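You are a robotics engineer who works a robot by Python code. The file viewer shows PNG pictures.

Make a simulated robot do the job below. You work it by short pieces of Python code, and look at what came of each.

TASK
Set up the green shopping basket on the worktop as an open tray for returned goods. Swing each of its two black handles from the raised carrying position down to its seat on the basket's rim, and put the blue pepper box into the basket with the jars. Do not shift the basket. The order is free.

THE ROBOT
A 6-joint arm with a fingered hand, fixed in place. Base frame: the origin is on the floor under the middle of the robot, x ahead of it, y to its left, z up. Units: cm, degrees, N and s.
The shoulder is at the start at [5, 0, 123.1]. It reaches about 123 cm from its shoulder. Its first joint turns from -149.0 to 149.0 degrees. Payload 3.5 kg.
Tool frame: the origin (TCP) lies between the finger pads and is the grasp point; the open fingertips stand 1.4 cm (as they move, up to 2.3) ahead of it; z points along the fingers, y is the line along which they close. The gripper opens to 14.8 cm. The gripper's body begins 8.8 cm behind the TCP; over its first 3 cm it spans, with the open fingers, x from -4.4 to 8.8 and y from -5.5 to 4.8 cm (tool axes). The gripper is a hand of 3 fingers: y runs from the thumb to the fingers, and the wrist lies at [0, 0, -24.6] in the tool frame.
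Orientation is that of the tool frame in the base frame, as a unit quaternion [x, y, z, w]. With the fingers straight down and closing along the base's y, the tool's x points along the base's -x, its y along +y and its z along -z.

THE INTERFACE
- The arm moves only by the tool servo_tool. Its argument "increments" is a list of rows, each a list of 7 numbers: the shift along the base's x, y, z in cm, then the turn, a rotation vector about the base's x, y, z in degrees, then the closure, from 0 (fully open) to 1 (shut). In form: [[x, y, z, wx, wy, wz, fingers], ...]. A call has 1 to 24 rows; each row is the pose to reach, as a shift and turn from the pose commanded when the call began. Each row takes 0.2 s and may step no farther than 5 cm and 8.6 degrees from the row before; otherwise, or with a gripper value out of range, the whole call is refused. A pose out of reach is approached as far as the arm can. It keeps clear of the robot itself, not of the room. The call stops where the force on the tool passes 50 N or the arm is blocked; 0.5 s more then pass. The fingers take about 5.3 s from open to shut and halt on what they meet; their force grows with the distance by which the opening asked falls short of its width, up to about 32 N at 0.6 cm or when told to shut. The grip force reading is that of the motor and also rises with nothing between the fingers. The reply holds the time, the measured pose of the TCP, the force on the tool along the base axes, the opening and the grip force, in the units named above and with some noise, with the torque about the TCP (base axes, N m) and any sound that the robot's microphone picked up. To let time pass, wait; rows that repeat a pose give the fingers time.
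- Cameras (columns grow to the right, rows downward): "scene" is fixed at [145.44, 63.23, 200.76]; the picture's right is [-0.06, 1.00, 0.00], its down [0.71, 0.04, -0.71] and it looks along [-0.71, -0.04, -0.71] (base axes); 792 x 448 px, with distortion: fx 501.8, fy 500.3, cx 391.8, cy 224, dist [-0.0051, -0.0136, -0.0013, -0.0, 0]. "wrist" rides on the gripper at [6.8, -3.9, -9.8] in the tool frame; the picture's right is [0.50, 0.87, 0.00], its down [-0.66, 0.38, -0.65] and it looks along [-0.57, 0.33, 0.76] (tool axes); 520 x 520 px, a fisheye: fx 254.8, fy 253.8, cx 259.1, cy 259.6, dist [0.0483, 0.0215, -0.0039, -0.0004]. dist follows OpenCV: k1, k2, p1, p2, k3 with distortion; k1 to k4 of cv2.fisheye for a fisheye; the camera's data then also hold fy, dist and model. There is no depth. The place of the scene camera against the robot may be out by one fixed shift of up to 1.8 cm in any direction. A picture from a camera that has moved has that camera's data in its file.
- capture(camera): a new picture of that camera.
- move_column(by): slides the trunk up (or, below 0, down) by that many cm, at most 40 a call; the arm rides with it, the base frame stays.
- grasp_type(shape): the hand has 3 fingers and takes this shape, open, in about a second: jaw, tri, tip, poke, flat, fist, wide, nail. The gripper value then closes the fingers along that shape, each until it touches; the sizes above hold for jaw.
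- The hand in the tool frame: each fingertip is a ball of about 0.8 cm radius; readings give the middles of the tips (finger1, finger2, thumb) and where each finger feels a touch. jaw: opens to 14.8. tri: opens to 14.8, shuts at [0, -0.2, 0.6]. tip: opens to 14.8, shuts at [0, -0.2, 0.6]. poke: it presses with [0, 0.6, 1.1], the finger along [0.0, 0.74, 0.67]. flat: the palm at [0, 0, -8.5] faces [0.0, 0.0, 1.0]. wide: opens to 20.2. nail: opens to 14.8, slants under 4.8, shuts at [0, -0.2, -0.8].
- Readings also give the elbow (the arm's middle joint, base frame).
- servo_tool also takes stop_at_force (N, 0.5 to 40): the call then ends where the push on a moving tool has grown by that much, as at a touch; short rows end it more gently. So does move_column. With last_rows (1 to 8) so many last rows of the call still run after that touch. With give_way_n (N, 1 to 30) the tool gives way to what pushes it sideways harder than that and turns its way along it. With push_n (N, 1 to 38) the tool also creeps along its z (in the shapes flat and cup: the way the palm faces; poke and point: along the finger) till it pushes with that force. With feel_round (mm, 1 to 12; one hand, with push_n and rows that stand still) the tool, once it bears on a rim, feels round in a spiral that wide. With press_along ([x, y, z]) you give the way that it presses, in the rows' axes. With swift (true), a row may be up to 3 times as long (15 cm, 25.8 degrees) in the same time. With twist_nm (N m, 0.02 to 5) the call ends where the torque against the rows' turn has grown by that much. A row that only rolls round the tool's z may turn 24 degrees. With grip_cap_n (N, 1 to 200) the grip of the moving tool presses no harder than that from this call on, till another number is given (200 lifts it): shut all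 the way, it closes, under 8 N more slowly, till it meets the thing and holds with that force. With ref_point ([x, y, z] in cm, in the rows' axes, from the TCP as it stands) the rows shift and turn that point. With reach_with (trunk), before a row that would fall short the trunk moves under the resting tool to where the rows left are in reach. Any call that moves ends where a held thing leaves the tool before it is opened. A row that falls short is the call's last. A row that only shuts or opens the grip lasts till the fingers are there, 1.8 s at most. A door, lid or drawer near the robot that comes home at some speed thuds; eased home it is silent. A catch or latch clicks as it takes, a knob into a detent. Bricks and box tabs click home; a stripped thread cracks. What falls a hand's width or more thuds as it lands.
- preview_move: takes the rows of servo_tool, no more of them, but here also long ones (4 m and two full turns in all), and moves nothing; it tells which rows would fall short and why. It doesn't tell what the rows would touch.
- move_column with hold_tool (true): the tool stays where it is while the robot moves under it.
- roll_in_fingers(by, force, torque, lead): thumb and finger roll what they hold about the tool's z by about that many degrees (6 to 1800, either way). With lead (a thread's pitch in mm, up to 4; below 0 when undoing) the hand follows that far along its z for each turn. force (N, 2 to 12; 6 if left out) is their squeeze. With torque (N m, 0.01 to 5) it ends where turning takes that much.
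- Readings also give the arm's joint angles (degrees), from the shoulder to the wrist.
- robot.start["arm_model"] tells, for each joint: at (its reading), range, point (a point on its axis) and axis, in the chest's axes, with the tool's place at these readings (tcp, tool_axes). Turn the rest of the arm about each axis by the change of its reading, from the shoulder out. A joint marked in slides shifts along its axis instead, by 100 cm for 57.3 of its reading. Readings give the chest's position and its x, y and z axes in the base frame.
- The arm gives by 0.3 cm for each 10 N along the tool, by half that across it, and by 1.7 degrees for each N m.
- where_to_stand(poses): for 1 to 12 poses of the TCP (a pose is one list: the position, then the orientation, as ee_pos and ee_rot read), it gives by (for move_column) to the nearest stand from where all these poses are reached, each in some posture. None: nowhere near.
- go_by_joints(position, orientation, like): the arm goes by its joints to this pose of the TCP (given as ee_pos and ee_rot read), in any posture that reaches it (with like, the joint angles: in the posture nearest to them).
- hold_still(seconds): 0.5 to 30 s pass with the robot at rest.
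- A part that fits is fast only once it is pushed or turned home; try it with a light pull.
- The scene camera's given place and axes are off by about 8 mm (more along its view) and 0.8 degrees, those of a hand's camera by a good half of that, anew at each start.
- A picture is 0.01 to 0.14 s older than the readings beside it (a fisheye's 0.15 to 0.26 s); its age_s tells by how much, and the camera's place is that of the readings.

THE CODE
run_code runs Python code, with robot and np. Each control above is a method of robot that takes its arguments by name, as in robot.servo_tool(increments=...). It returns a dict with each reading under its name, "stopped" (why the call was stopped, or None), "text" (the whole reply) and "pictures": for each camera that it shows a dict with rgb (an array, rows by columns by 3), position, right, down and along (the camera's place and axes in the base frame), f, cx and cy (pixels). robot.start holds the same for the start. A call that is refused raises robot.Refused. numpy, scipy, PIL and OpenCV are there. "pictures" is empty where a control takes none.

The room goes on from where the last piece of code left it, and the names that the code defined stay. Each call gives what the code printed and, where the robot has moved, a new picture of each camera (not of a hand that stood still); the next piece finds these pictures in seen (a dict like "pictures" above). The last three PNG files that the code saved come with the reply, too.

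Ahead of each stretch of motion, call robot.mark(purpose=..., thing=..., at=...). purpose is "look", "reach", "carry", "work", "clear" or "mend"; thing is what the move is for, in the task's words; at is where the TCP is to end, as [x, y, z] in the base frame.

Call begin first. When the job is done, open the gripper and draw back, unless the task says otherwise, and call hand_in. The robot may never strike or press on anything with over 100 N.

Request:
begin()

```text
The code runs in /workdir/runs/start0.
time_s: 0.0
ee_pos: [88.42, 2.0, 98.55]
ee_rot: [0.001, 1.0, 0.0, 0.001]
ft_force: [-0.5, 0.2, 0.0]
torque: [0.02, 0.0, -0.02]
gripper_width: 14.79
gripper_force: 0.1
shape: jaw
fingertips: [[7.15, 4.11, 0.62], [-7.17, 4.07, 0.63], [-0.04, -8.17, 0.68]]
joint angles: [-1.4, 0.0, 9.9, 12.6, 0.0, -89.9, -88.6]
elbow: [78.24, 1.79, 122.74]
trunk travel left (down, up): [-74.6, 22.4]
chest position: [0.05, -0.09, 123.11]
chest axes: [[1.0, 0.0, 0.0], [0.0, 1.0, -0.0001], [0.0, 0.0001, 1.0]]
at 0 s; pictures: scene, wrist
```

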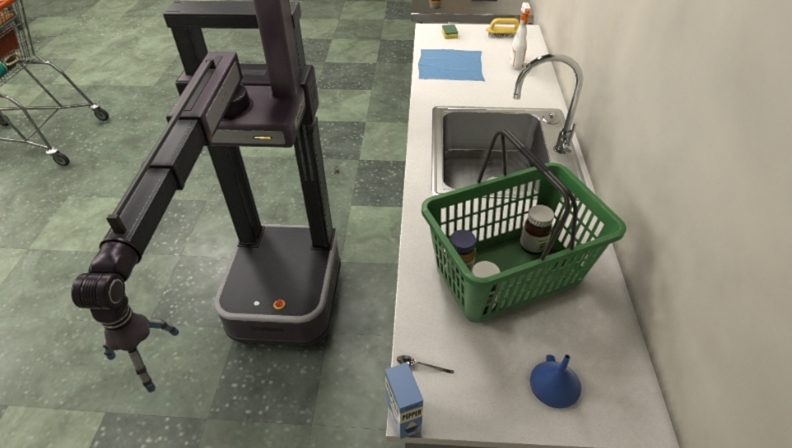

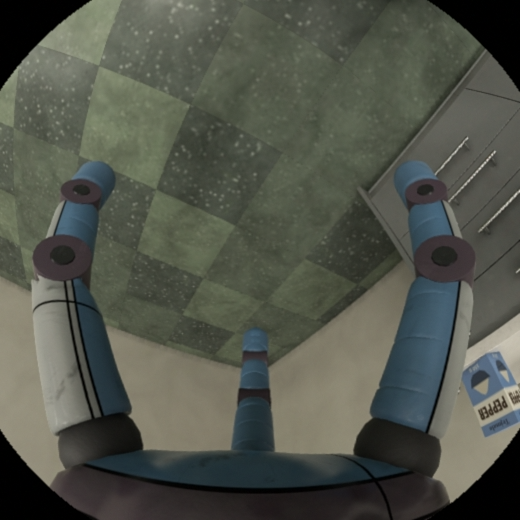

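```python
import cv2, json
from PIL import Image
S=robot.start
print(S.keys())
for k,v in S.items():
    if k not in('pictures',): print(k, v)
for c,p in S['pictures'].items():
    print(c,{k:(v if k!='rgb' else v.shape) for k,v in p.items()})
def crop(p,x0,y0,x1,y1,s,name):
    im=Image.fromarray(p['rgb'] if isinstance(p,dict) else p).crop((x0,y0,x1,y1)).resize((int((x1-x0)*s),int((y1-y0)*s)),Image.LANCZOS); im.save(name)
sc=S['pictures']['scene']
crop(sc,400,110,650,340,5,'a.png')
crop(sc,360,330,500,448,8,'b.png')
```

```text
dict_keys(['stopped', 'text', 'time_s', 'ee_pos', 'ee_rot', 'ft_force', 'torque', 'gripper_width', 'gripper_force', 'shape', 'fingertips', 'joint angles', 'elbow', 'trunk travel left (down, up)', 'chest position', 'chest axes', 'pictures', 'arm_model'])
stopped None
text time_s: 0.0
ee_pos: [88.42, 2.0, 98.55]
ee_rot: [0.001, 1.0, 0.0, 0.001]
ft_force: [-0.5, 0.2, 0.0]
torque: [0.02, 0.0, -0.02]
gripper_width: 14.79
gripper_force: 0.1
shape: jaw
fingertips: [[7.15, 4.11, 0.62], [-7.17, 4.07, 0.63], [-0.04, -8.17, 0.68]]
joint angles: [-1.4, 0.0, 9.9, 12.6, 0.0, -89.9, -88.6]
elbow: [78.24, 1.79, 122.74]
trunk travel left (down, up): [-74.6, 22.4]
chest position: [0.05, -0.09, 123.11]
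chest axes: [[1.0, 0.0, 0.0], [0.0, 1.0, -0.0001], [0.0, 0.0001, 1.0]]
time_s 0.0
ee_pos [88.42, 2.0, 98.55]
ee_rot [0.001, 1.0, 0.0, 0.001]
ft_force [-0.5, 0.2, 0.0]
torque [0.02, 0.0, -0.02]
gripper_width 14.79
gripper_force 0.1
shape jaw
fingertips [[7.15, 4.11, 0.62], [-7.17, 4.07, 0.63], [-0.04, -8.17, 0.68]]
joint angles [-1.4, 0.0, 9.9, 12.6, 0.0, -89.9, -88.6]
elbow [78.24, 1.79, 122.74]
trunk travel left (down, up) [-74.6, 22.4]
chest position [0.05, -0.09, 123.11]
chest axes [[1.0, 0.0, 0.0], [0.0, 1.0, -0.0001], [0.0, 0.0001, 1.0]]
arm_model {'at': [-1.41, 0.0, 9.95, 12.58, -0.02, -89.93, -88.59], 'range': [[-147.0, 147.0], [0.0, 0.0], [0.0, 16.0], [0.0, 16.0], [-164.0, 164.0], [-115.0, 115.0], [-172.0, 172.0]], 'point': [[5.0, -0.01, -10.99], [5.0, -0.01, 0.01], [54.35, 1.21, 0.01], [78.3, 1.79, 0.01], [78.3, 1.79, 0.01], [88.29, 2.04, 0.01], [88.3, 2.04, -6.49]], 'axis': [[0.0, 0.0001, -1.0], [0.0, 0.0, 0.0], [0.9997, 0.0246, 0.0], [0.9997, 0.0246, 0.0], [0.9997, 0.0246, 0.0], [0.0246, -0.9997, 0.0003], [0.0013, -0.0003, -1.0]], 'slides': [False, False, True, True, False, False, False], 'tcp': [88.32, 2.03, -24.56], 'tool_axes': [[-1.0, 0.0, -0.0013], [0.0, 1.0, -0.0003], [0.0013, -0.0003, -1.0]]}
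scene {'position': array([145.44,  63.23, 200.76]), 'right': array([-0.0573,  0.9984,  0.    ]), 'down': array([ 0.7057,  0.0405, -0.7074]), 'along': array([-0.7062, -0.0405, -0.7068]), 'f': 501.8, 'cx': 391.8, 'cy': 224.0, 'fy': 500.3, 'dist': array([-0.0051, -0.0136, -0.0013, -0.    ,  0.    ]), 'model': 'radial', 'age_s': 0.079, 'rgb': (448, 792, 3)}
wrist {'position': array([ 81.45,  -2.02, 108.2 ]), 'right': array([-0.5007,  0.8656, -0.002 ]), 'down': array([0.6535, 0.3796, 0.6549]), 'along': array([ 0.5676,  0.3266, -0.7557]), 'f': 254.8, 'cx': 259.1, 'cy': 259.6, 'fy': 253.8, 'dist': array([ 0.0483,  0.0215, -0.0039, -0.0004]), 'model': 'fisheye', 'age_s': 0.198, 'rgb': (520, 520, 3)}
at 0 s; pictures: a.png, b.png
```

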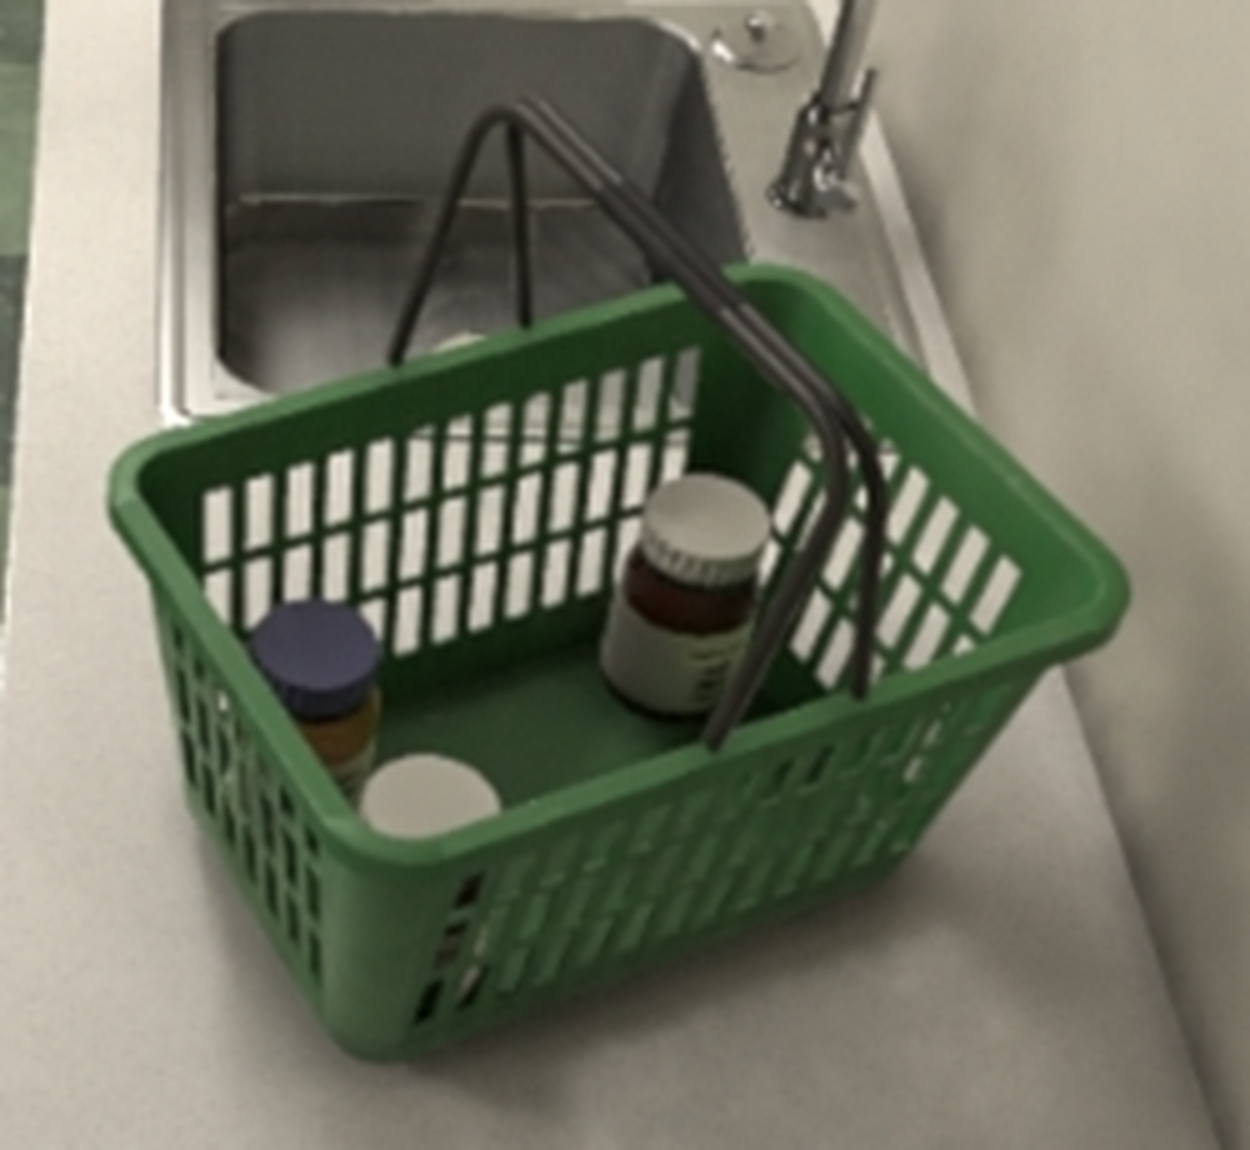

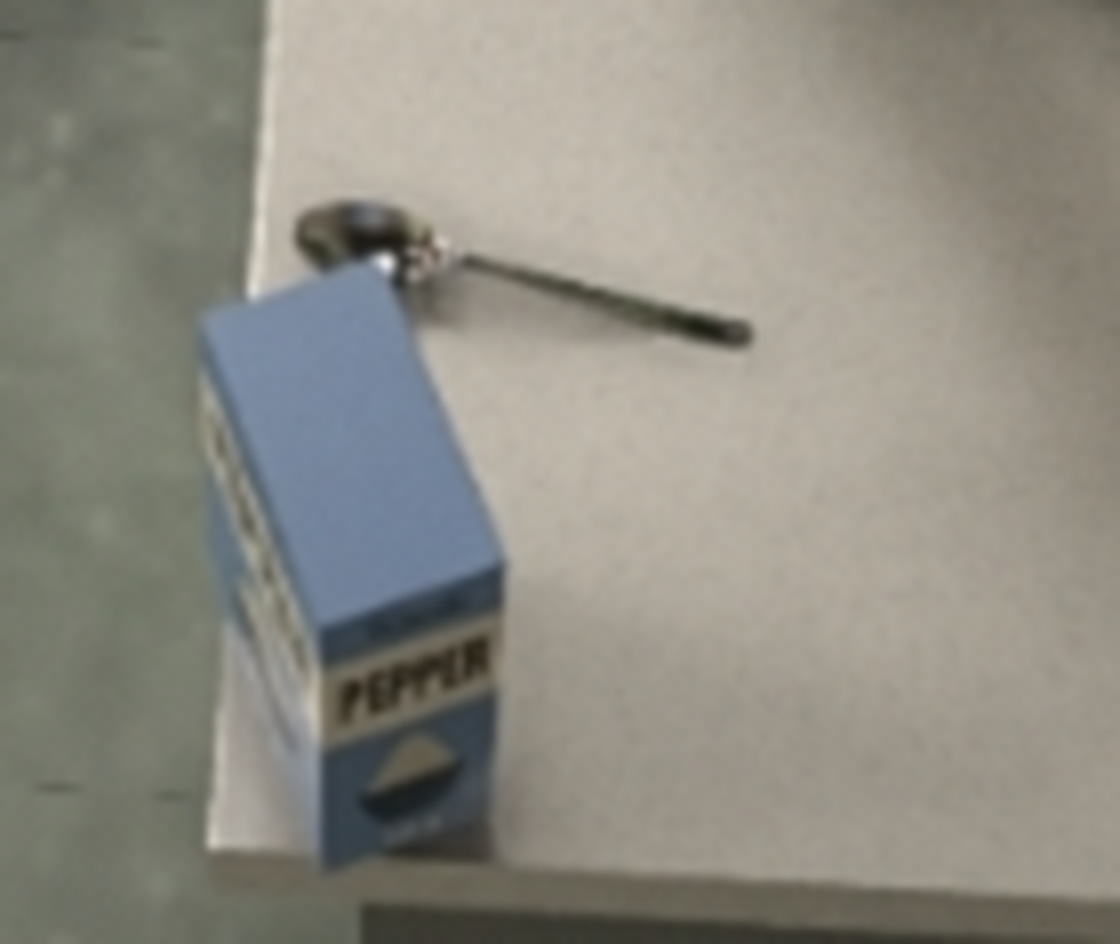

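```python
from scipy.spatial.transform import Rotation as Rot
from scipy.optimize import least_squares
np.set_printoptions(precision=2,suppress=True)
def K(p): return np.array([[p['f'],0,p['cx']],[0,p['fy'],p['cy']],[0,0,1.]])
def Rc(p): return np.array([p['right'],p['down'],p['along']])
def ray(p,u,v):
    pt=np.array([[[u,v]]],float)
    if p['model']=='fisheye':
        x=(u-p['cx'])/p['f']; y=(v-p['cy'])/p['fy']; td=np.hypot(x,y); k=p['dist']; t=td
        for _ in range(30):
            f=t*(1+k[0]*t**2+k[1]*t**4+k[2]*t**6+k[3]*t**8)-td
            d=1+3*k[0]*t**2+5*k[1]*t**4+7*k[2]*t**6+9*k[3]*t**8
            t-=f/d
        d=np.array([np.sin(t)*x/max(td,1e-9),np.sin(t)*y/max(td,1e-9),np.cos(t)])
    else:
        n=cv2.undistortPoints(pt,K(p),np.array(p['dist'],float))[0,0]; d=np.array([n[0],n[1],1.])
    d=Rc(p).T@d
    return d/np.linalg.norm(d)
def proj(p,X):
    X=np.atleast_2d(np.array(X,float)); c=(X-p['position'])@Rc(p).T
    if p['model']=='fisheye':
        r=np.hypot(c[:,0],c[:,1]); t=np.arctan2(r,c[:,2]); k=p['dist']
        td=t*(1+k[0]*t**2+k[1]*t**4+k[2]*t**6+k[3]*t**8)
        return np.c_[p['f']*td*c[:,0]/np.maximum(r,1e-9)+p['cx'],p['fy']*td*c[:,1]/np.maximum(r,1e-9)+p['cy']]
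    return cv2.projectPoints(c.reshape(-1,1,3),np.zeros(3),np.zeros(3),K(p),np.array(p['dist'],float))[0].reshape(-1,2)
def onz(p,u,v,z):
    d=ray(p,u,v); return p['position']+d*(z-p['position'][2])/d[2]
def tri(obs):
    A=np.zeros((3,3)); b=np.zeros(3); L=[]
    for p,u,v in obs:
        d=ray(p,u,v); M=np.eye(3)-np.outer(d,d); A+=M; b+=M@p['position']; L.append((M,p['position']))
    X=np.linalg.solve(A,b)
    return X,[round(float(np.linalg.norm(M@(X-o))),2) for M,o in L]
def avg(cam,n=8):
    ps=[robot.capture(camera=cam)['pictures'][cam] for _ in range(n)]
    p=dict(ps[-1]); p['rgb']=np.mean([q['rgb'] for q in ps],0).round().astype(np.uint8); return p
sc0=avg('scene'); wr0=avg('wrist')
crop(wr0,430,310,520,460,8,'a.png')
Image.fromarray(sc0['rgb']).resize((1584,896),Image.LANCZOS).save('b.png')
crop(sc0,60,260,200,400,8,'c.png')
print(robot.hold_still.__doc__)
```

```text
None
at 0 s; pictures: a.png, b.png, c.png
```

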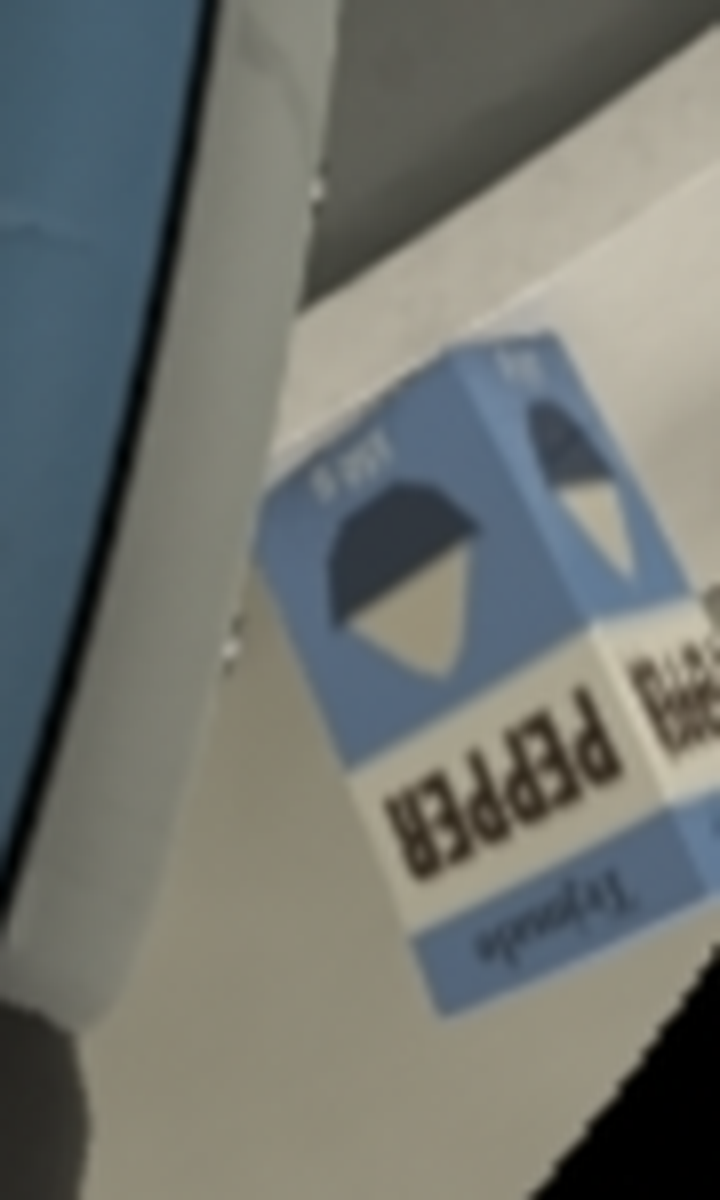

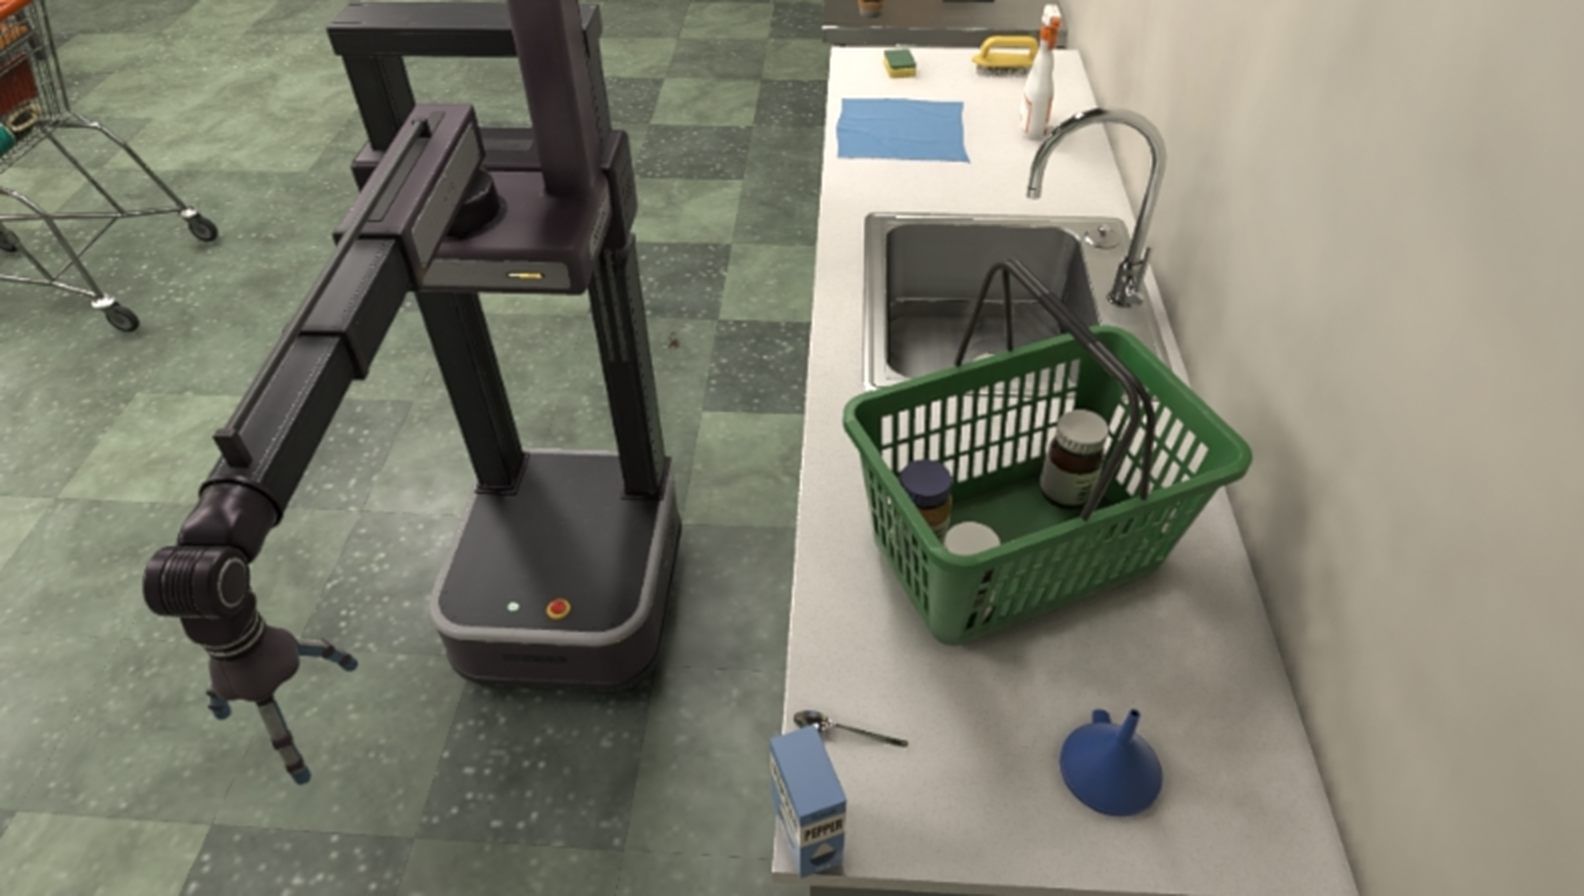

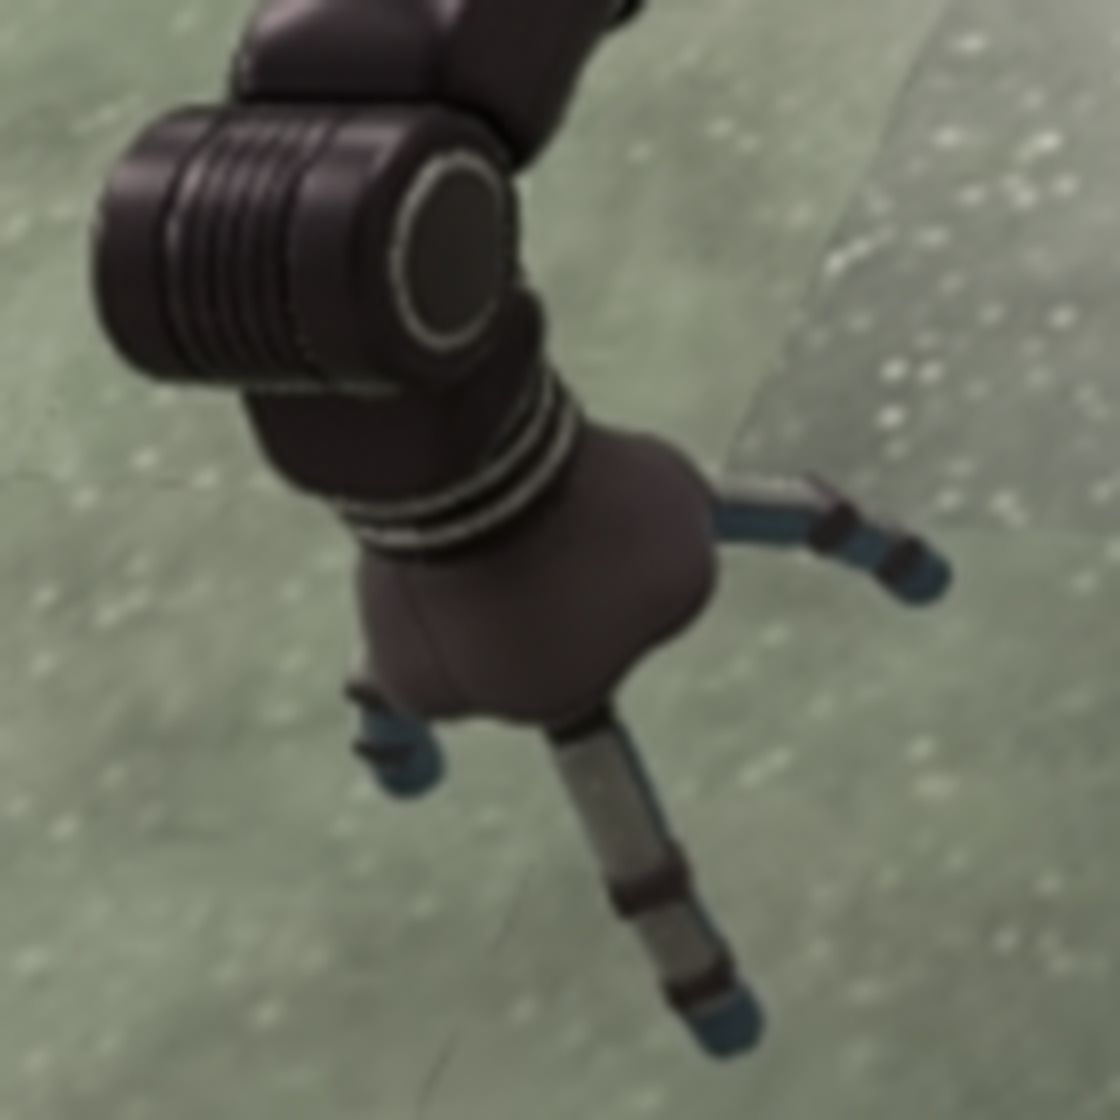

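```python
def cp(x0,y0,s): return lambda X,Y:(x0+(X+.5)/s-.5,y0+(Y+.5)/s-.5)
cs=cp(360,330,8); cw=cp(430,310,8); ch=cp(60,260,8)
for n,a,b in [('A',(203,318),(715,905)),('D',(320,632),(442,1020)),("D'",(325,872),(248,520)),('Dband',(322,668),(410,940)),('Dband2',(323,752),(348,772))]:
    print(n,tri([(sc0,*cs(*a)),(wr0,*cw(*b))]))
R0=Rot.from_quat(S['ee_rot']); tips=np.array(S['ee_pos'])+R0.apply(S['fingertips'])
print(tips); print(proj(sc0,tips)); print([ch(*t) for t in [(918,572),(727,1020),(405,762)]])
print(proj(wr0,tips))
cb=cp(400,110,5)
for z in (85,90,105,110,113):
    print(z,[onz(sc0,*cb(*t),z) for t in [(395,362),(525,325),(713,745),(860,695)]])
```

```text
A (array([ 93.28,  58.92, 106.53]), [0.46, 0.46])
D (array([101.52,  62.36, 106.38]), [0.41, 0.41])
D' (array([101.43,  62.66,  91.37]), [0.35, 0.35])
Dband (array([101.52,  62.41, 104.13]), [0.32, 0.32])
Dband2 (array([101.51,  62.51,  99.24]), [0.34, 0.34])
[[81.28  6.12 97.92]
 [95.6   6.06 97.93]
 [88.45 -6.17 97.87]]
[[169.91 328.2 ]
 [145.89 383.15]
 [107.02 351.7 ]]
[(174.3125, 331.0625), (150.4375, 387.0625), (110.1875, 354.8125)]
[[412.58 179.37]
 [258.11 334.67]
 [108.06 179.44]]
85 [array([ 6.82, 86.26, 85.  ]), array([ 2.11, 95.93, 85.  ]), array([ 42.15, 103.32,  85.  ]), array([ 37.46, 113.11,  85.  ])]
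90 [array([12.8 , 85.26, 90.  ]), array([ 8.3 , 94.52, 90.  ]), array([ 46.61, 101.59,  90.  ]), array([ 42.12, 110.96,  90.  ])]
105 [array([ 30.77,  82.28, 105.  ]), array([ 26.87,  90.28, 105.  ]), array([ 59.99,  96.4 , 105.  ]), array([ 56.11, 104.49, 105.  ])]
110 [array([ 36.75,  81.29, 110.  ]), array([ 33.06,  88.87, 110.  ]), array([ 64.45,  94.66, 110.  ]), array([ 60.78, 102.34, 110.  ])]
113 [array([ 40.35,  80.69, 113.  ]), array([ 36.78,  88.02, 113.  ]), array([ 67.13,  93.63, 113.  ]), array([ 63.58, 101.04, 113.  ])]
at 0 s; pictures: none, as the robot has not moved
```

```python
def adj(p,rv,dt=(0,0,0)):
    q=dict(p); R=Rot.from_rotvec(np.radians(rv)).as_matrix()@Rc(p)
    q['right'],q['down'],q['along']=R; q['position']=p['position']+np.array(dt); return q
obs_t=np.array([ch(*t) for t in [(918,572),(727,1020),(405,762)]])
pairs=[((203,318),(715,905)),((320,632),(442,1020)),((325,872),(248,520)),((322,668),(410,940)),((323,752),(348,772))]
def res(x):
    q=adj(sc0,x[:3],x[3:6]); r=list((proj(q,tips)-obs_t).ravel()/0.6)
    r+=list(x[:3]/0.5)+list(x[3:6]/0.8)
    return r
f=least_squares(res,np.zeros(6)); print(f.x); sc=adj(sc0,f.x[:3],f.x[3:6])
for a,b in pairs: print(tri([(sc,*cs(*a)),(wr0,*cw(*b))]))
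sc0=avg('scene',24); sc=adj(sc0,f.x[:3],f.x[3:6])
def gam(p,g=0.6): return (255*(p['rgb']/255.)**g).astype(np.uint8)
crop(gam(sc0),465,120,595,270,8,'a.png')
crop(gam(sc0),410,150,640,330,6,'b.png')
```

```text
[-0.14  0.16 -0.13 -0.49 -0.8  -0.24]
(array([ 92.9 ,  57.74, 106.64]), [0.28, 0.28])
(array([101.04,  61.17, 106.46]), [0.29, 0.29])
(array([100.97,  61.42,  91.73]), [0.26, 0.26])
(array([101.04,  61.2 , 104.26]), [0.2, 0.2])
(array([101.04,  61.29,  99.45]), [0.24, 0.24])
at 0 s; pictures: a.png, b.png
```

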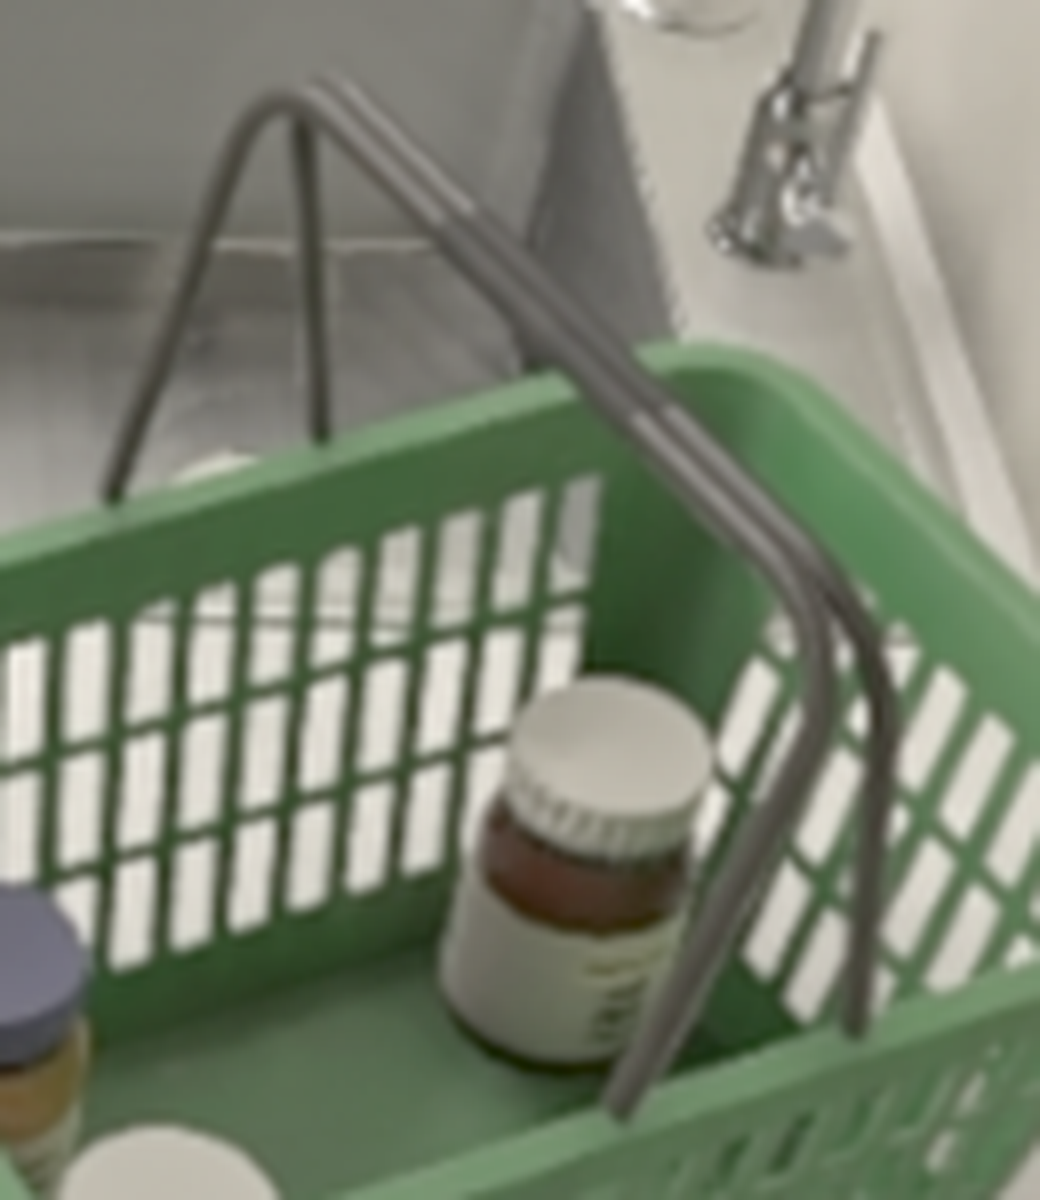

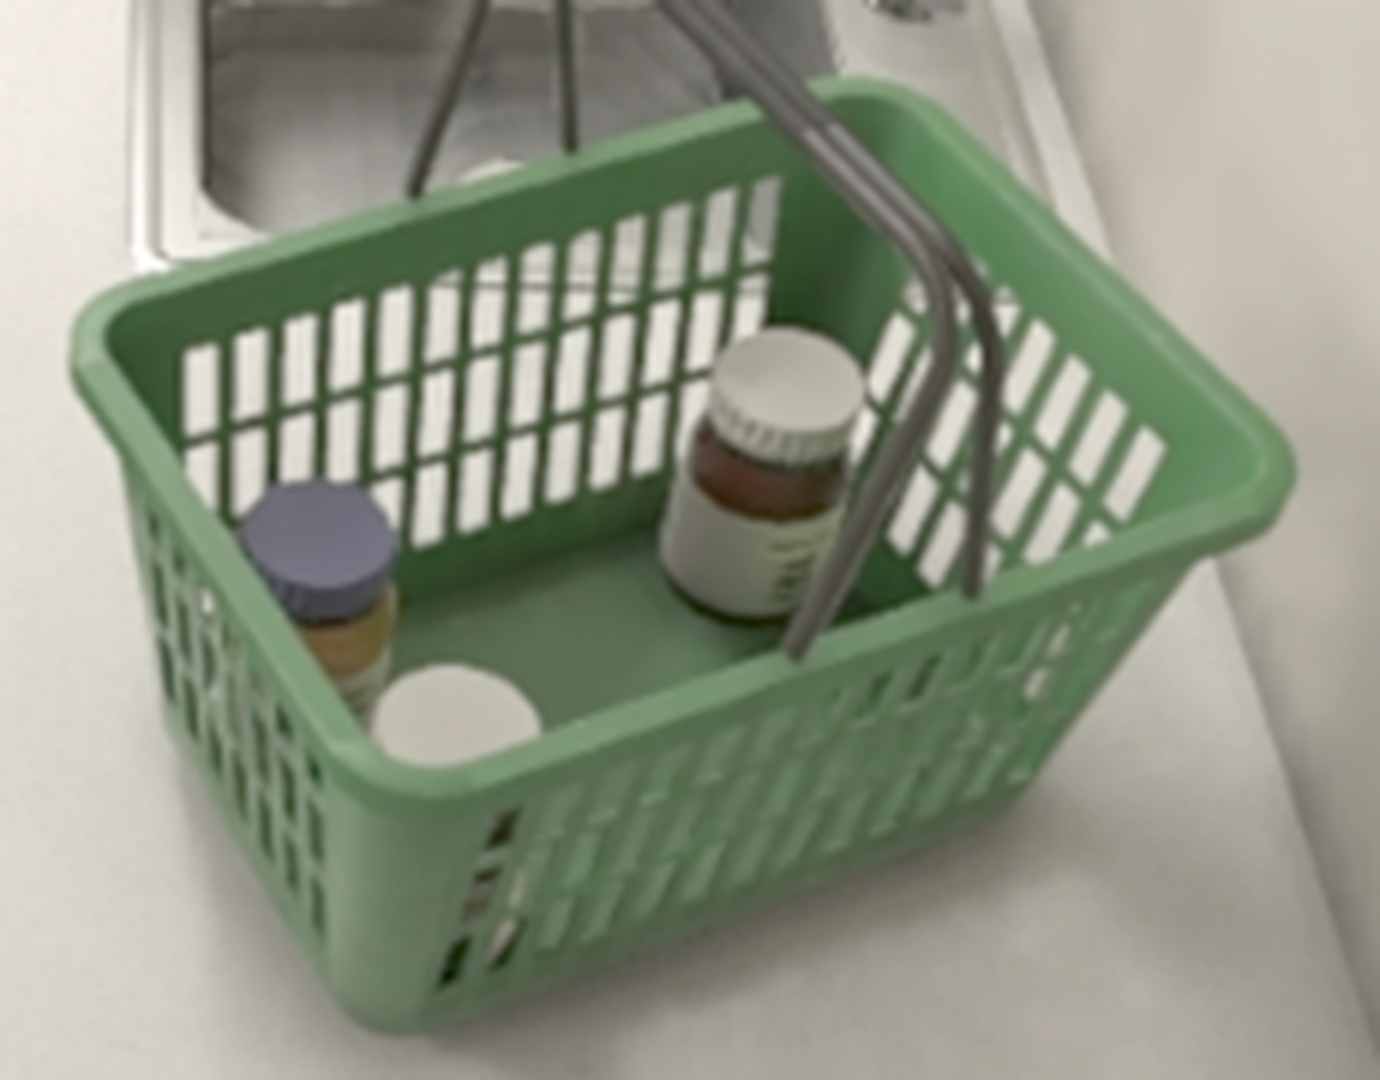

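```python
ca=cp(465,120,8); cb=cp(410,150,6)
def rrect(a,b,r,n=12,m=30):
    P=[]
    for (su,sv,a0) in [(1,1,0),(-1,1,90),(-1,-1,180),(1,-1,270)]:
        for t in np.radians(np.linspace(a0,a0+90,n)): P.append([su*(a-r)+r*np.cos(t),sv*(b-r)+r*np.sin(t)])
    P.append(P[0]); return np.array(P)
def B2W(B,uvz):
    uvz=np.atleast_2d(np.array(uvz,float)); a=np.radians(B['yaw']); U=np.array([np.cos(a),np.sin(a),0]); V=np.array([np.sin(a),-np.cos(a),0])
    return np.array([B['cx'],B['cy'],0])+uvz[:,:1]*U+uvz[:,1:2]*V+uvz[:,2:]*np.array([0,0,1.])
def W2B(B,X):
    X=np.atleast_2d(np.array(X,float))-[B['cx'],B['cy'],0]; a=np.radians(B['yaw']); U=np.array([np.cos(a),np.sin(a),0]); V=np.array([np.sin(a),-np.cos(a),0])
    return np.c_[X@U,X@V,X[:,2]]
def handle(B,side,ang):  # ang: elevation from its own seat
    w,L,r=B['hw'],B['L'],B['hr']; P=[[0,-w]]
    for t in np.radians(np.linspace(0,90,8)): P.append([L-r+r*np.sin(t),-w+r-r*np.cos(t)])
    P=P+[[a,-b] for a,b in P[::-1]]; P=np.array(P); a=np.radians(ang)
    return B2W(B,np.c_[side*(B['pu']+P[:,0]*np.cos(a)),P[:,1],B['zr']+0.4+P[:,0]*np.sin(a)])
def ring(B,a,b,r,z): P=rrect(a,b,r); return B2W(B,np.c_[P,np.full(len(P),z)])
def dpoly(Q,pts):
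    out=[]
    for p in pts:
        a=Q[:-1]; d=Q[1:]-a; t=np.clip(((p-a)*d).sum(1)/np.maximum((d*d).sum(1),1e-9),0,1); e=np.linalg.norm(a+t[:,None]*d-p,axis=1); i=e.argmin()
        out.append(e[i]*np.sign(d[i,0]*(p-a[i])[1]-d[i,1]*(p-a[i])[0]+1e-12))
    return out
A_=lambda f,L:np.array([f(*t) for t in L])
s_piv=A_(ca,[(113,495),(320,436),(620,1108),(857,1028)])
s_h1=A_(ca,[(150,392),(200,250),(243,135),(283,102),(330,122),(430,225),(640,420),(760,540),(810,610),(820,700),(790,785),(700,950)])
s_h2=A_(ca,[(315,340),(308,220),(302,140),(335,88),(380,122),(470,210),(672,405),(800,540),(862,625),(884,720),(872,850),(863,960)])
s_in=A_(cb,[(200,283),(400,222),(600,162),(720,127),(830,98),(110,330),(140,400),(200,500),(300,670),(380,760),(440,768),(600,714),(900,612),(1150,528),(1255,480),(1200,400),(1050,245),(940,135)])
s_bot=A_(cb,[(170,735),(250,865),(330,990),(385,1032),(440,1028),(600,968),(800,893),(980,825),(1020,795)])
s_floor=A_(cb,[(420,603),(520,570),(640,530)])
names=['cx','cy','yaw','zr','pu','hw','L','hr','a1','a2','ia','ib','ir','ba','bb']
x0=[48,90,114,111,4.2,15,15,3,104,104,19,14,3,16,11]
ZT=91.5
def res_scene(B,q):
    r=list((proj(q,B2W(B,[[-B['pu'],-B['hw'],B['zr']+.4],[B['pu'],-B['hw'],B['zr']+.4],[-B['pu'],B['hw'],B['zr']+.4],[B['pu'],B['hw'],B['zr']+.4]]))-s_piv).ravel())
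    r+=dpoly(proj(q,handle(B,-1,B['a1'])),s_h1)+dpoly(proj(q,handle(B,1,B['a2'])),s_h2)
    r+=dpoly(proj(q,ring(B,B['ia'],B['ib'],B['ir'],B['zr'])),s_in)
    zt=B.get('zt',ZT)
    r+=list(0.5*np.array(dpoly(proj(q,ring(B,B['ba'],B['bb'],3,zt)),s_bot)))
    r+=list(0.5*np.array(dpoly(proj(q,ring(B,B['ba']-.3,B['bb']-.3,3,zt+.4)),s_floor)))
    return r
f=least_squares(lambda x:res_scene(dict(zip(names,x)),sc),x0); B=dict(zip(names,f.x)); print({k:round(v,2) for k,v in B.items()},np.std(f.fun))
def overlay(p,curves,box,s,name,g=0.7):
    x0,y0,x1,y1=box
    im=np.array(Image.fromarray(gam(p,g)).crop(box).resize((int((x1-x0)*s),int((y1-y0)*s)),Image.LANCZOS))
    for C in curves:
        Q=(proj(p,C)-[x0,y0]+.5)*s-.5
        if len(Q)==1: cv2.circle(im,tuple(int(v) for v in Q[0].round()),4,(255,0,0),1)
        else: cv2.polylines(im,[Q.round().astype(np.int32)],False,(255,0,0),1,cv2.LINE_AA)
    Image.fromarray(im).save(name)
def curves(B): return [handle(B,-1,B['a1']),handle(B,1,B['a2']),ring(B,B['ia'],B['ib'],B['ir'],B['zr']),ring(B,B['ba'],B['bb'],3,B.get('zt',ZT))]
overlay(sc,curves(B)+[handle(B,-1,0),handle(B,1,0)],(400,110,650,340),5,'a.png')
print('wall', [onz(sc,u/2,v/2,ZT) for u,v in [(1355,890),(1230,510),(1078,52)]])
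print('edge', [onz(sc,u/2,v/2,ZT) for u,v in [(773,872),(800,500),(832,48)]])
print('tap base',onz(sc,1125/2,298/2,ZT))
print('box',[onz(sc,*cs(*t),106.5) for t in [(203,318),(378,260),(505,558),(320,632)]])
print(robot.preview_move(increments=[[0,0,20,0,0,0,0]])['text'])
```

```text
{'cx': np.float64(53.67), 'cy': np.float64(88.89), 'yaw': np.float64(115.77), 'zr': np.float64(114.45), 'pu': np.float64(4.0), 'hw': np.float64(14.5), 'L': np.float64(17.19), 'hr': np.float64(3.62), 'a1': np.float64(100.93), 'a2': np.float64(101.97), 'ia': np.float64(20.56), 'ib': np.float64(13.85), 'ir': np.float64(3.16), 'ba': np.float64(17.46), 'bb': np.float64(11.06)} 0.6924475741110083
wall [array([ 99.45, 120.65,  91.5 ]), array([ 44.81, 121.07,  91.5 ]), array([-112.25,  122.6 ,   91.5 ])]
edge [array([100.75,  58.34,  91.5 ]), array([46.18, 58.75, 91.5 ]), array([-111.44,   59.74,   91.5 ])]
tap base [ -6.4  115.26  91.5 ]
box [array([ 93.13,  57.69, 106.5 ]), array([ 91.22,  62.12, 106.5 ]), array([ 99.22,  65.54, 106.5 ]), array([101.37,  61.09, 106.5 ])]
would fall short: row 1 (row 1: the arm can't take that pose from this posture; short by 20.1 cm and 0.0 degrees; the last pose is in reach with the trunk moved by 20.0 cm; with reach_with the robot looks for a place from which the rows are in reach)
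fingertips at the last pose, as now bent (base frame): [[81.2, 6.1, 117.9], [95.4, 6.1, 117.9], [88.3, -6.2, 117.9]]
at 0 s; pictures: scene, wrist, a.png
```

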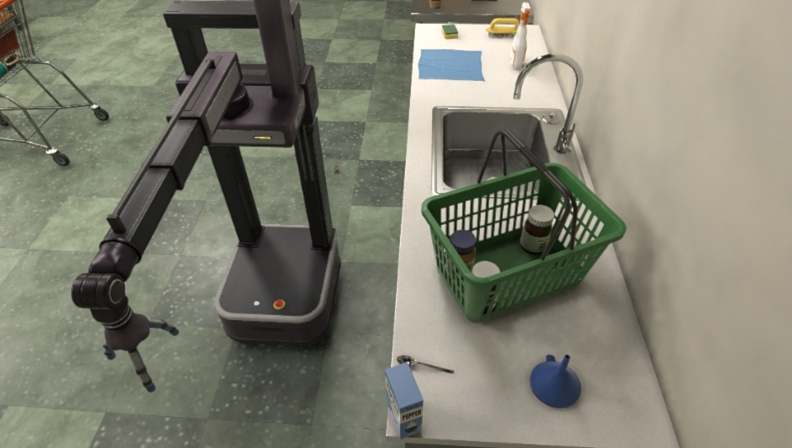

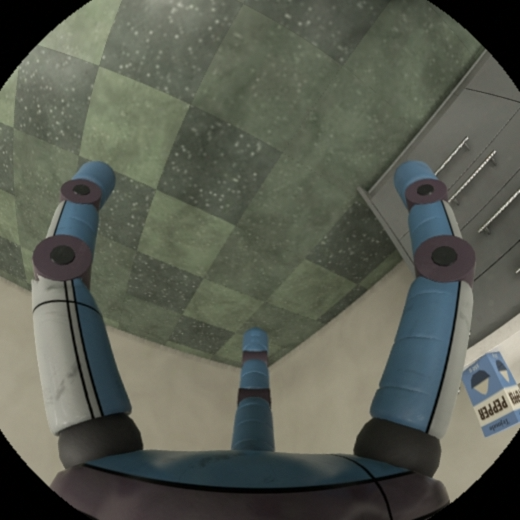

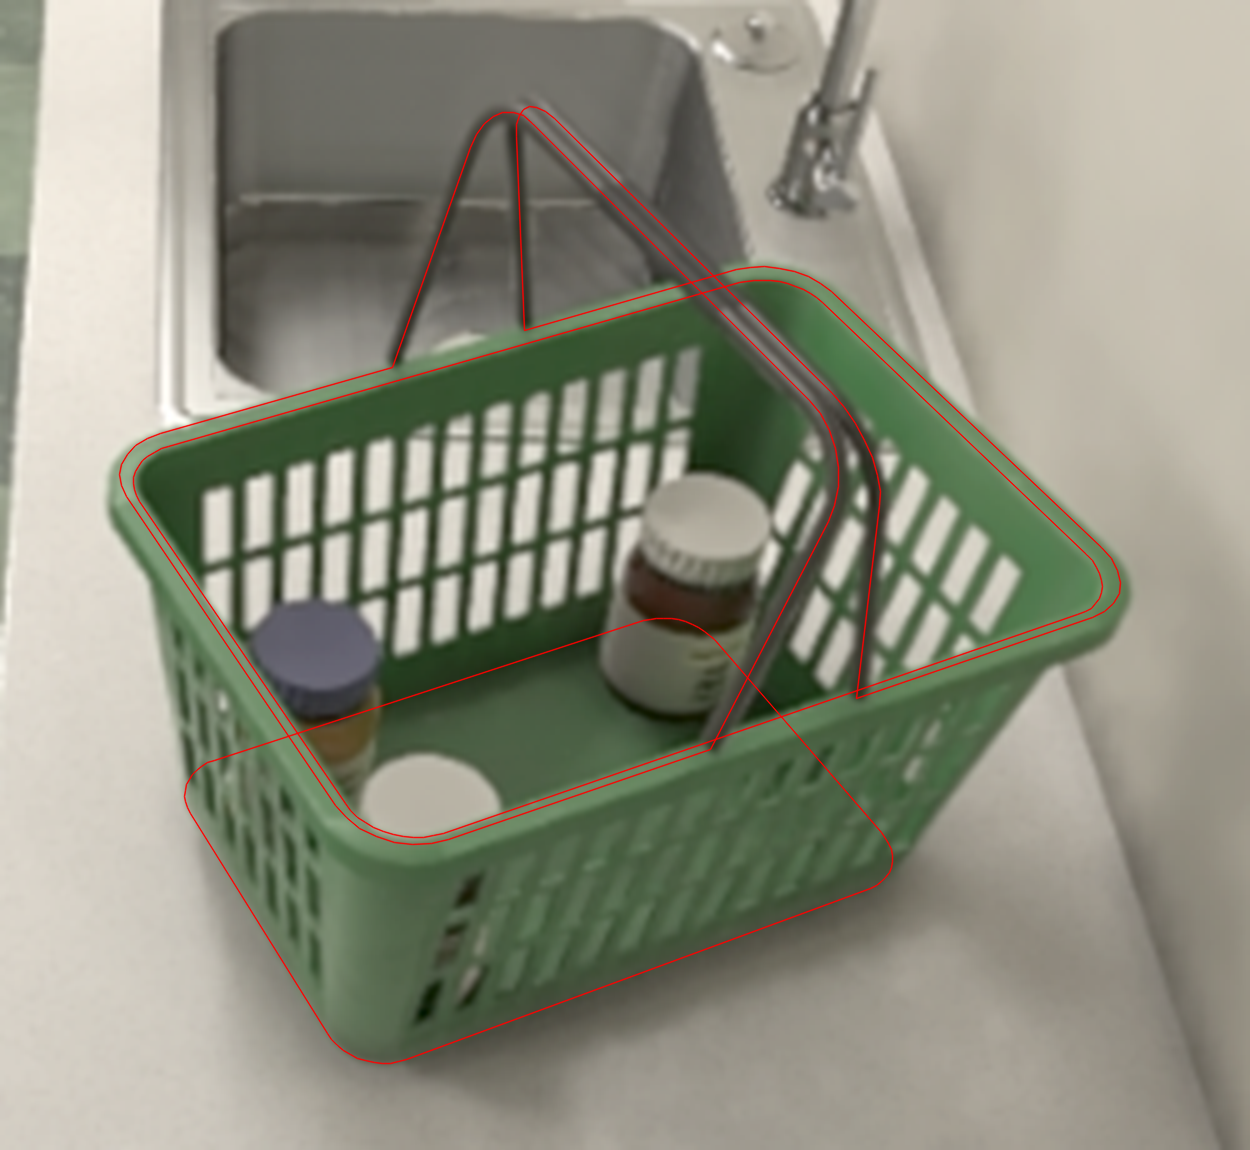

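```python
def pv(rows,**k):
    r=robot.preview_move(increments=rows,**k); return r['text']
for dz in (-20,-8,-4,-2,-0.5,0.5,2,4,8):
    print(dz,pv([[0,0,dz,0,0,0,0]]))
print(pv([[0,0,i,0,0,0,0] for i in range(1,12)]))
print(pv([[12.3,0,24.56*(1-np.cos(np.radians(30))),0,-30,0,0]]))
print(robot.where_to_stand(poses=[[88,2,110,0,1,0,0]])['text'])
print(robot.where_to_stand(poses=[[88,2,110,0,1,0,0],[88,2,113,0,1,0,0]])['text'])
```

```text
-20 would fall short: row 1 (row 1: the arm can't take that pose from this posture; short by 19.9 cm and 0.0 degrees; the last pose is in reach with the trunk moved by -20.0 cm; with reach_with the robot looks for a place from which the rows are in reach)
fingertips at the last pose, as now bent (base frame): [[81.2, 6.1, 77.9], [95.4, 6.1, 77.9], [88.3, -6.2, 77.9]]
-8 would fall short: row 1 (row 1: the arm can't take that pose from this posture; short by 7.9 cm and 0.0 degrees; no clear posture reaches the last pose from here; with reach_with the robot looks for a place from which the rows are in reach)
fingertips at the last pose, as now bent (base frame): [[81.2, 6.1, 89.9], [95.4, 6.1, 89.9], [88.3, -6.2, 89.9]]
-4 would fall short: row 1 (row 1: the arm can't take that pose from this posture; short by 3.9 cm and 0.0 degrees; no clear posture reaches the last pose from here; with reach_with the robot looks for a place from which the rows are in reach)
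fingertips at the last pose, as now bent (base frame): [[81.2, 6.1, 93.9], [95.4, 6.1, 93.9], [88.3, -6.2, 93.9]]
-2 would fall short: row 1 (row 1: the arm can't take that pose from this posture; short by 2.0 cm and 0.0 degrees; no clear posture reaches the last pose from here; with reach_with the robot looks for a place from which the rows are in reach)
fingertips at the last pose, as now bent (base frame): [[81.2, 6.1, 95.9], [95.4, 6.1, 95.9], [88.3, -6.2, 95.9]]
-0.5 would fall short: row 1 (row 1: the arm can't take that pose from this posture; short by 0.5 cm and 0.0 degrees; no clear posture reaches the last pose from here; with reach_with the robot looks for a place from which the rows are in reach)
fingertips at the last pose, as now bent (base frame): [[81.2, 6.1, 97.4], [95.4, 6.1, 97.4], [88.3, -6.2, 97.4]]
0.5 would fall short: row 1 (row 1: the arm can't take that pose from this posture; short by 0.5 cm and 0.0 degrees; no clear posture reaches the last pose from here; with reach_with the robot looks for a place from which the rows are in reach)
fingertips at the last pose, as now bent (base frame): [[81.2, 6.1, 98.4], [95.4, 6.1, 98.4], [88.3, -6.2, 98.4]]
2 would fall short: row 1 (row 1: the arm can't take that pose from this posture; short by 2.0 cm and 0.0 degrees; no clear posture reaches the last pose from here; with reach_with the robot looks for a place from which the rows are in reach)
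fingertips at the last pose, as now bent (base frame): [[81.2, 6.1, 99.9], [95.4, 6.1, 99.9], [88.3, -6.2, 99.9]]
4 would fall short: row 1 (row 1: the arm can't take that pose from this posture; short by 4.1 cm and 0.0 degrees; no clear posture reaches the last pose from here; with reach_with the robot looks for a place from which the rows are in reach)
fingertips at the last pose, as now bent (base frame): [[81.2, 6.1, 101.9], [95.4, 6.1, 101.9], [88.3, -6.2, 101.9]]
8 would fall short: row 1 (row 1: the arm can't take that pose from this posture; short by 8.1 cm and 0.0 degrees; no clear posture reaches the last pose from here; with reach_with the robot looks for a place from which the rows are in reach)
fingertips at the last pose, as now bent (base frame): [[81.2, 6.1, 105.9], [95.4, 6.1, 105.9], [88.3, -6.2, 105.9]]
would fall short: row 1, 2, 3, 4, 5, 6, 7, 8, 9, 10, 11 (row 1: the arm can't take that pose from this posture; short by 1.0 cm and 0.0 degrees; no clear posture reaches the last pose from here; with reach_with the robot looks for a place from which the rows are in reach)
fingertips at the last pose, as now bent (base frame): [[81.2, 6.1, 108.9], [95.4, 6.1, 108.9], [88.3, -6.2, 108.9]]
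would fall short: row 1 (row 1: the arm can't take that pose from this posture; short by 12.2 cm and 28.0 degrees; another posture of the arm reaches the last pose; with reach_with the robot looks for a place from which the rows are in reach)
fingertips at the last pose, as now bent (base frame): [[94.8, 6.1, 97.7], [107.1, 6.1, 104.9], [100.9, -6.2, 101.3]]
by: None
by: None
at 0 s; pictures: scene, wrist
```

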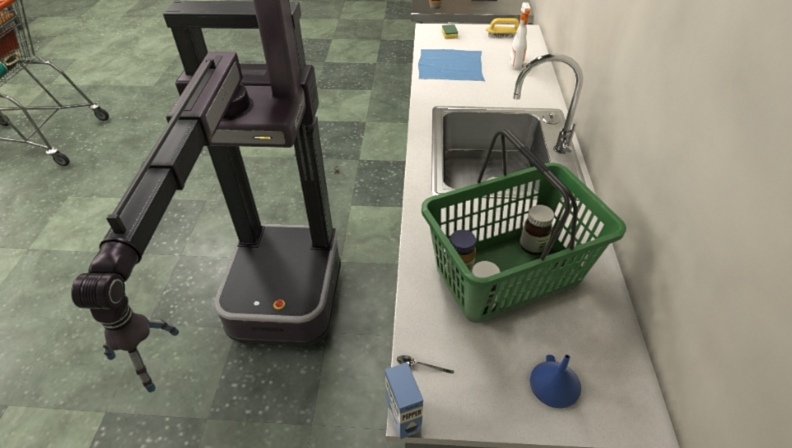

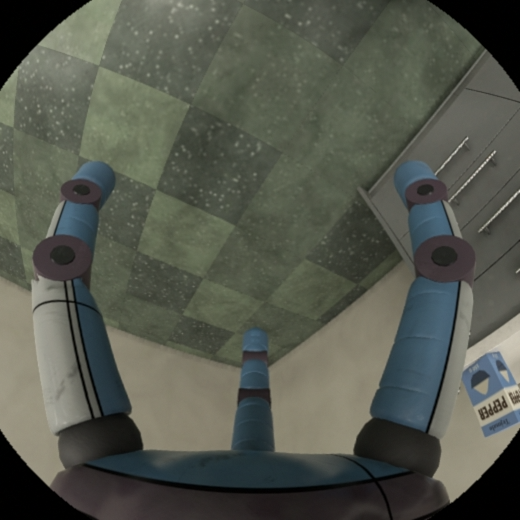

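```python
AM=S['arm_model']; 
def fk(q,chest):
    T=np.eye(4); pts=[]
    for i in range(7):
        ax=np.array(AM['axis'][i]); p=np.array(AM['point'][i]); d=q[i]-AM['at'][i]; M=np.eye(4)
        if AM['slides'][i]: M[:3,3]=ax*d*100/57.3
        elif np.linalg.norm(ax)>0:
            R=Rot.from_rotvec(ax/np.linalg.norm(ax)*np.radians(d)).as_matrix(); M[:3,:3]=R; M[:3,3]=p-R@p
        T=T@M
    return T[:3,:3]@AM['tcp']+T[:3,3]+chest, Rot.from_matrix(T[:3,:3]@np.array(AM['tool_axes']).T)
LW=24.57; SH=np.array([5.05,-0.1])
def ik(P,R):
    M=R.as_matrix(); W=P-LW*M[:,2]; d=W[:2]-SH; az=np.arctan2(d[1],d[0]); r=np.hypot(*d)
    Ml=Rot.from_rotvec([0,0,-az]).as_matrix()@M; z=Ml[:,2]
    q6=-np.arccos(z[0]); q5=np.arctan2(z[1],-z[2])
    Mb=(Rot.from_rotvec([q5,0,0])*Rot.from_rotvec([0,-q6,0])).as_matrix()@np.array([[0,1,0],[0,0,1],[1,0,0]]).T
    E=Mb.T@Ml; q7=np.arctan2(E[1,0],E[0,0])
    return np.array([-np.degrees(az),r,W[2],np.degrees(q5),np.degrees(q6),np.degrees(q7)])
print(ik(np.array(S['ee_pos']),R0))
def totool(p,pos,R):
    q=dict(p); q['position']=R.inv().apply(p['position']-pos)
    for k in('right','down','along'): q[k]=R.inv().apply(p[k])
    return q
wt=totool(wr0,np.array(S['ee_pos']),R0); print(wt['position'])
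def onx(p,u,v,x):
    d=ray(p,u,v); return p['position']+d*(x-p['position'][0])/d[0]
for n,(u,v),x in [('base',(100,445),0),('mid',(60,256),1.0),('dist',(81,189),0.85),('tip',(97,178),0)]: print(n,onx(wt,u,v,x))
overlay(wr0,[t[None] for t in tips],(0,130,520,520),3,'a.png',1)
for n,(X,Y),zs in [('dark lid',(787,378),(102,104,106)),('blue lid',(318,535),(102,104,106)),('white lid',(457,718),(100,102,104,106)),('dark base',(752,555),(92,))]:
    print(n,[W2B(B,onz(sc,*cb(X,Y),z))[0] for z in zs])
```

```text
[ -1.44  83.35 123.12  -0.   -89.89 -88.44]
[ 6.94 -4.03 -9.66]
base [ 0.   -4.14 -9.18]
mid [ 1.   -6.89 -5.23]
dist [ 0.85 -8.14 -1.94]
tip [ 0.   -8.61  0.37]
dark lid [array([ 14.93,  -8.93, 102.  ]), array([ 13.33,  -7.31, 104.  ]), array([ 11.74,  -5.69, 106.  ])]
blue lid [array([-10.48,  -8.4 , 102.  ]), array([-11.55,  -6.79, 104.  ]), array([-12.63,  -5.19, 106.  ])]
white lid [array([ -9.04,   2.04, 100.  ]), array([-10.13,   3.41, 102.  ]), array([-11.21,   4.77, 104.  ]), array([-12.29,   6.14, 106.  ])]
dark base [array([13.99, -6.96, 92.  ])]
at 0 s; pictures: a.png
```

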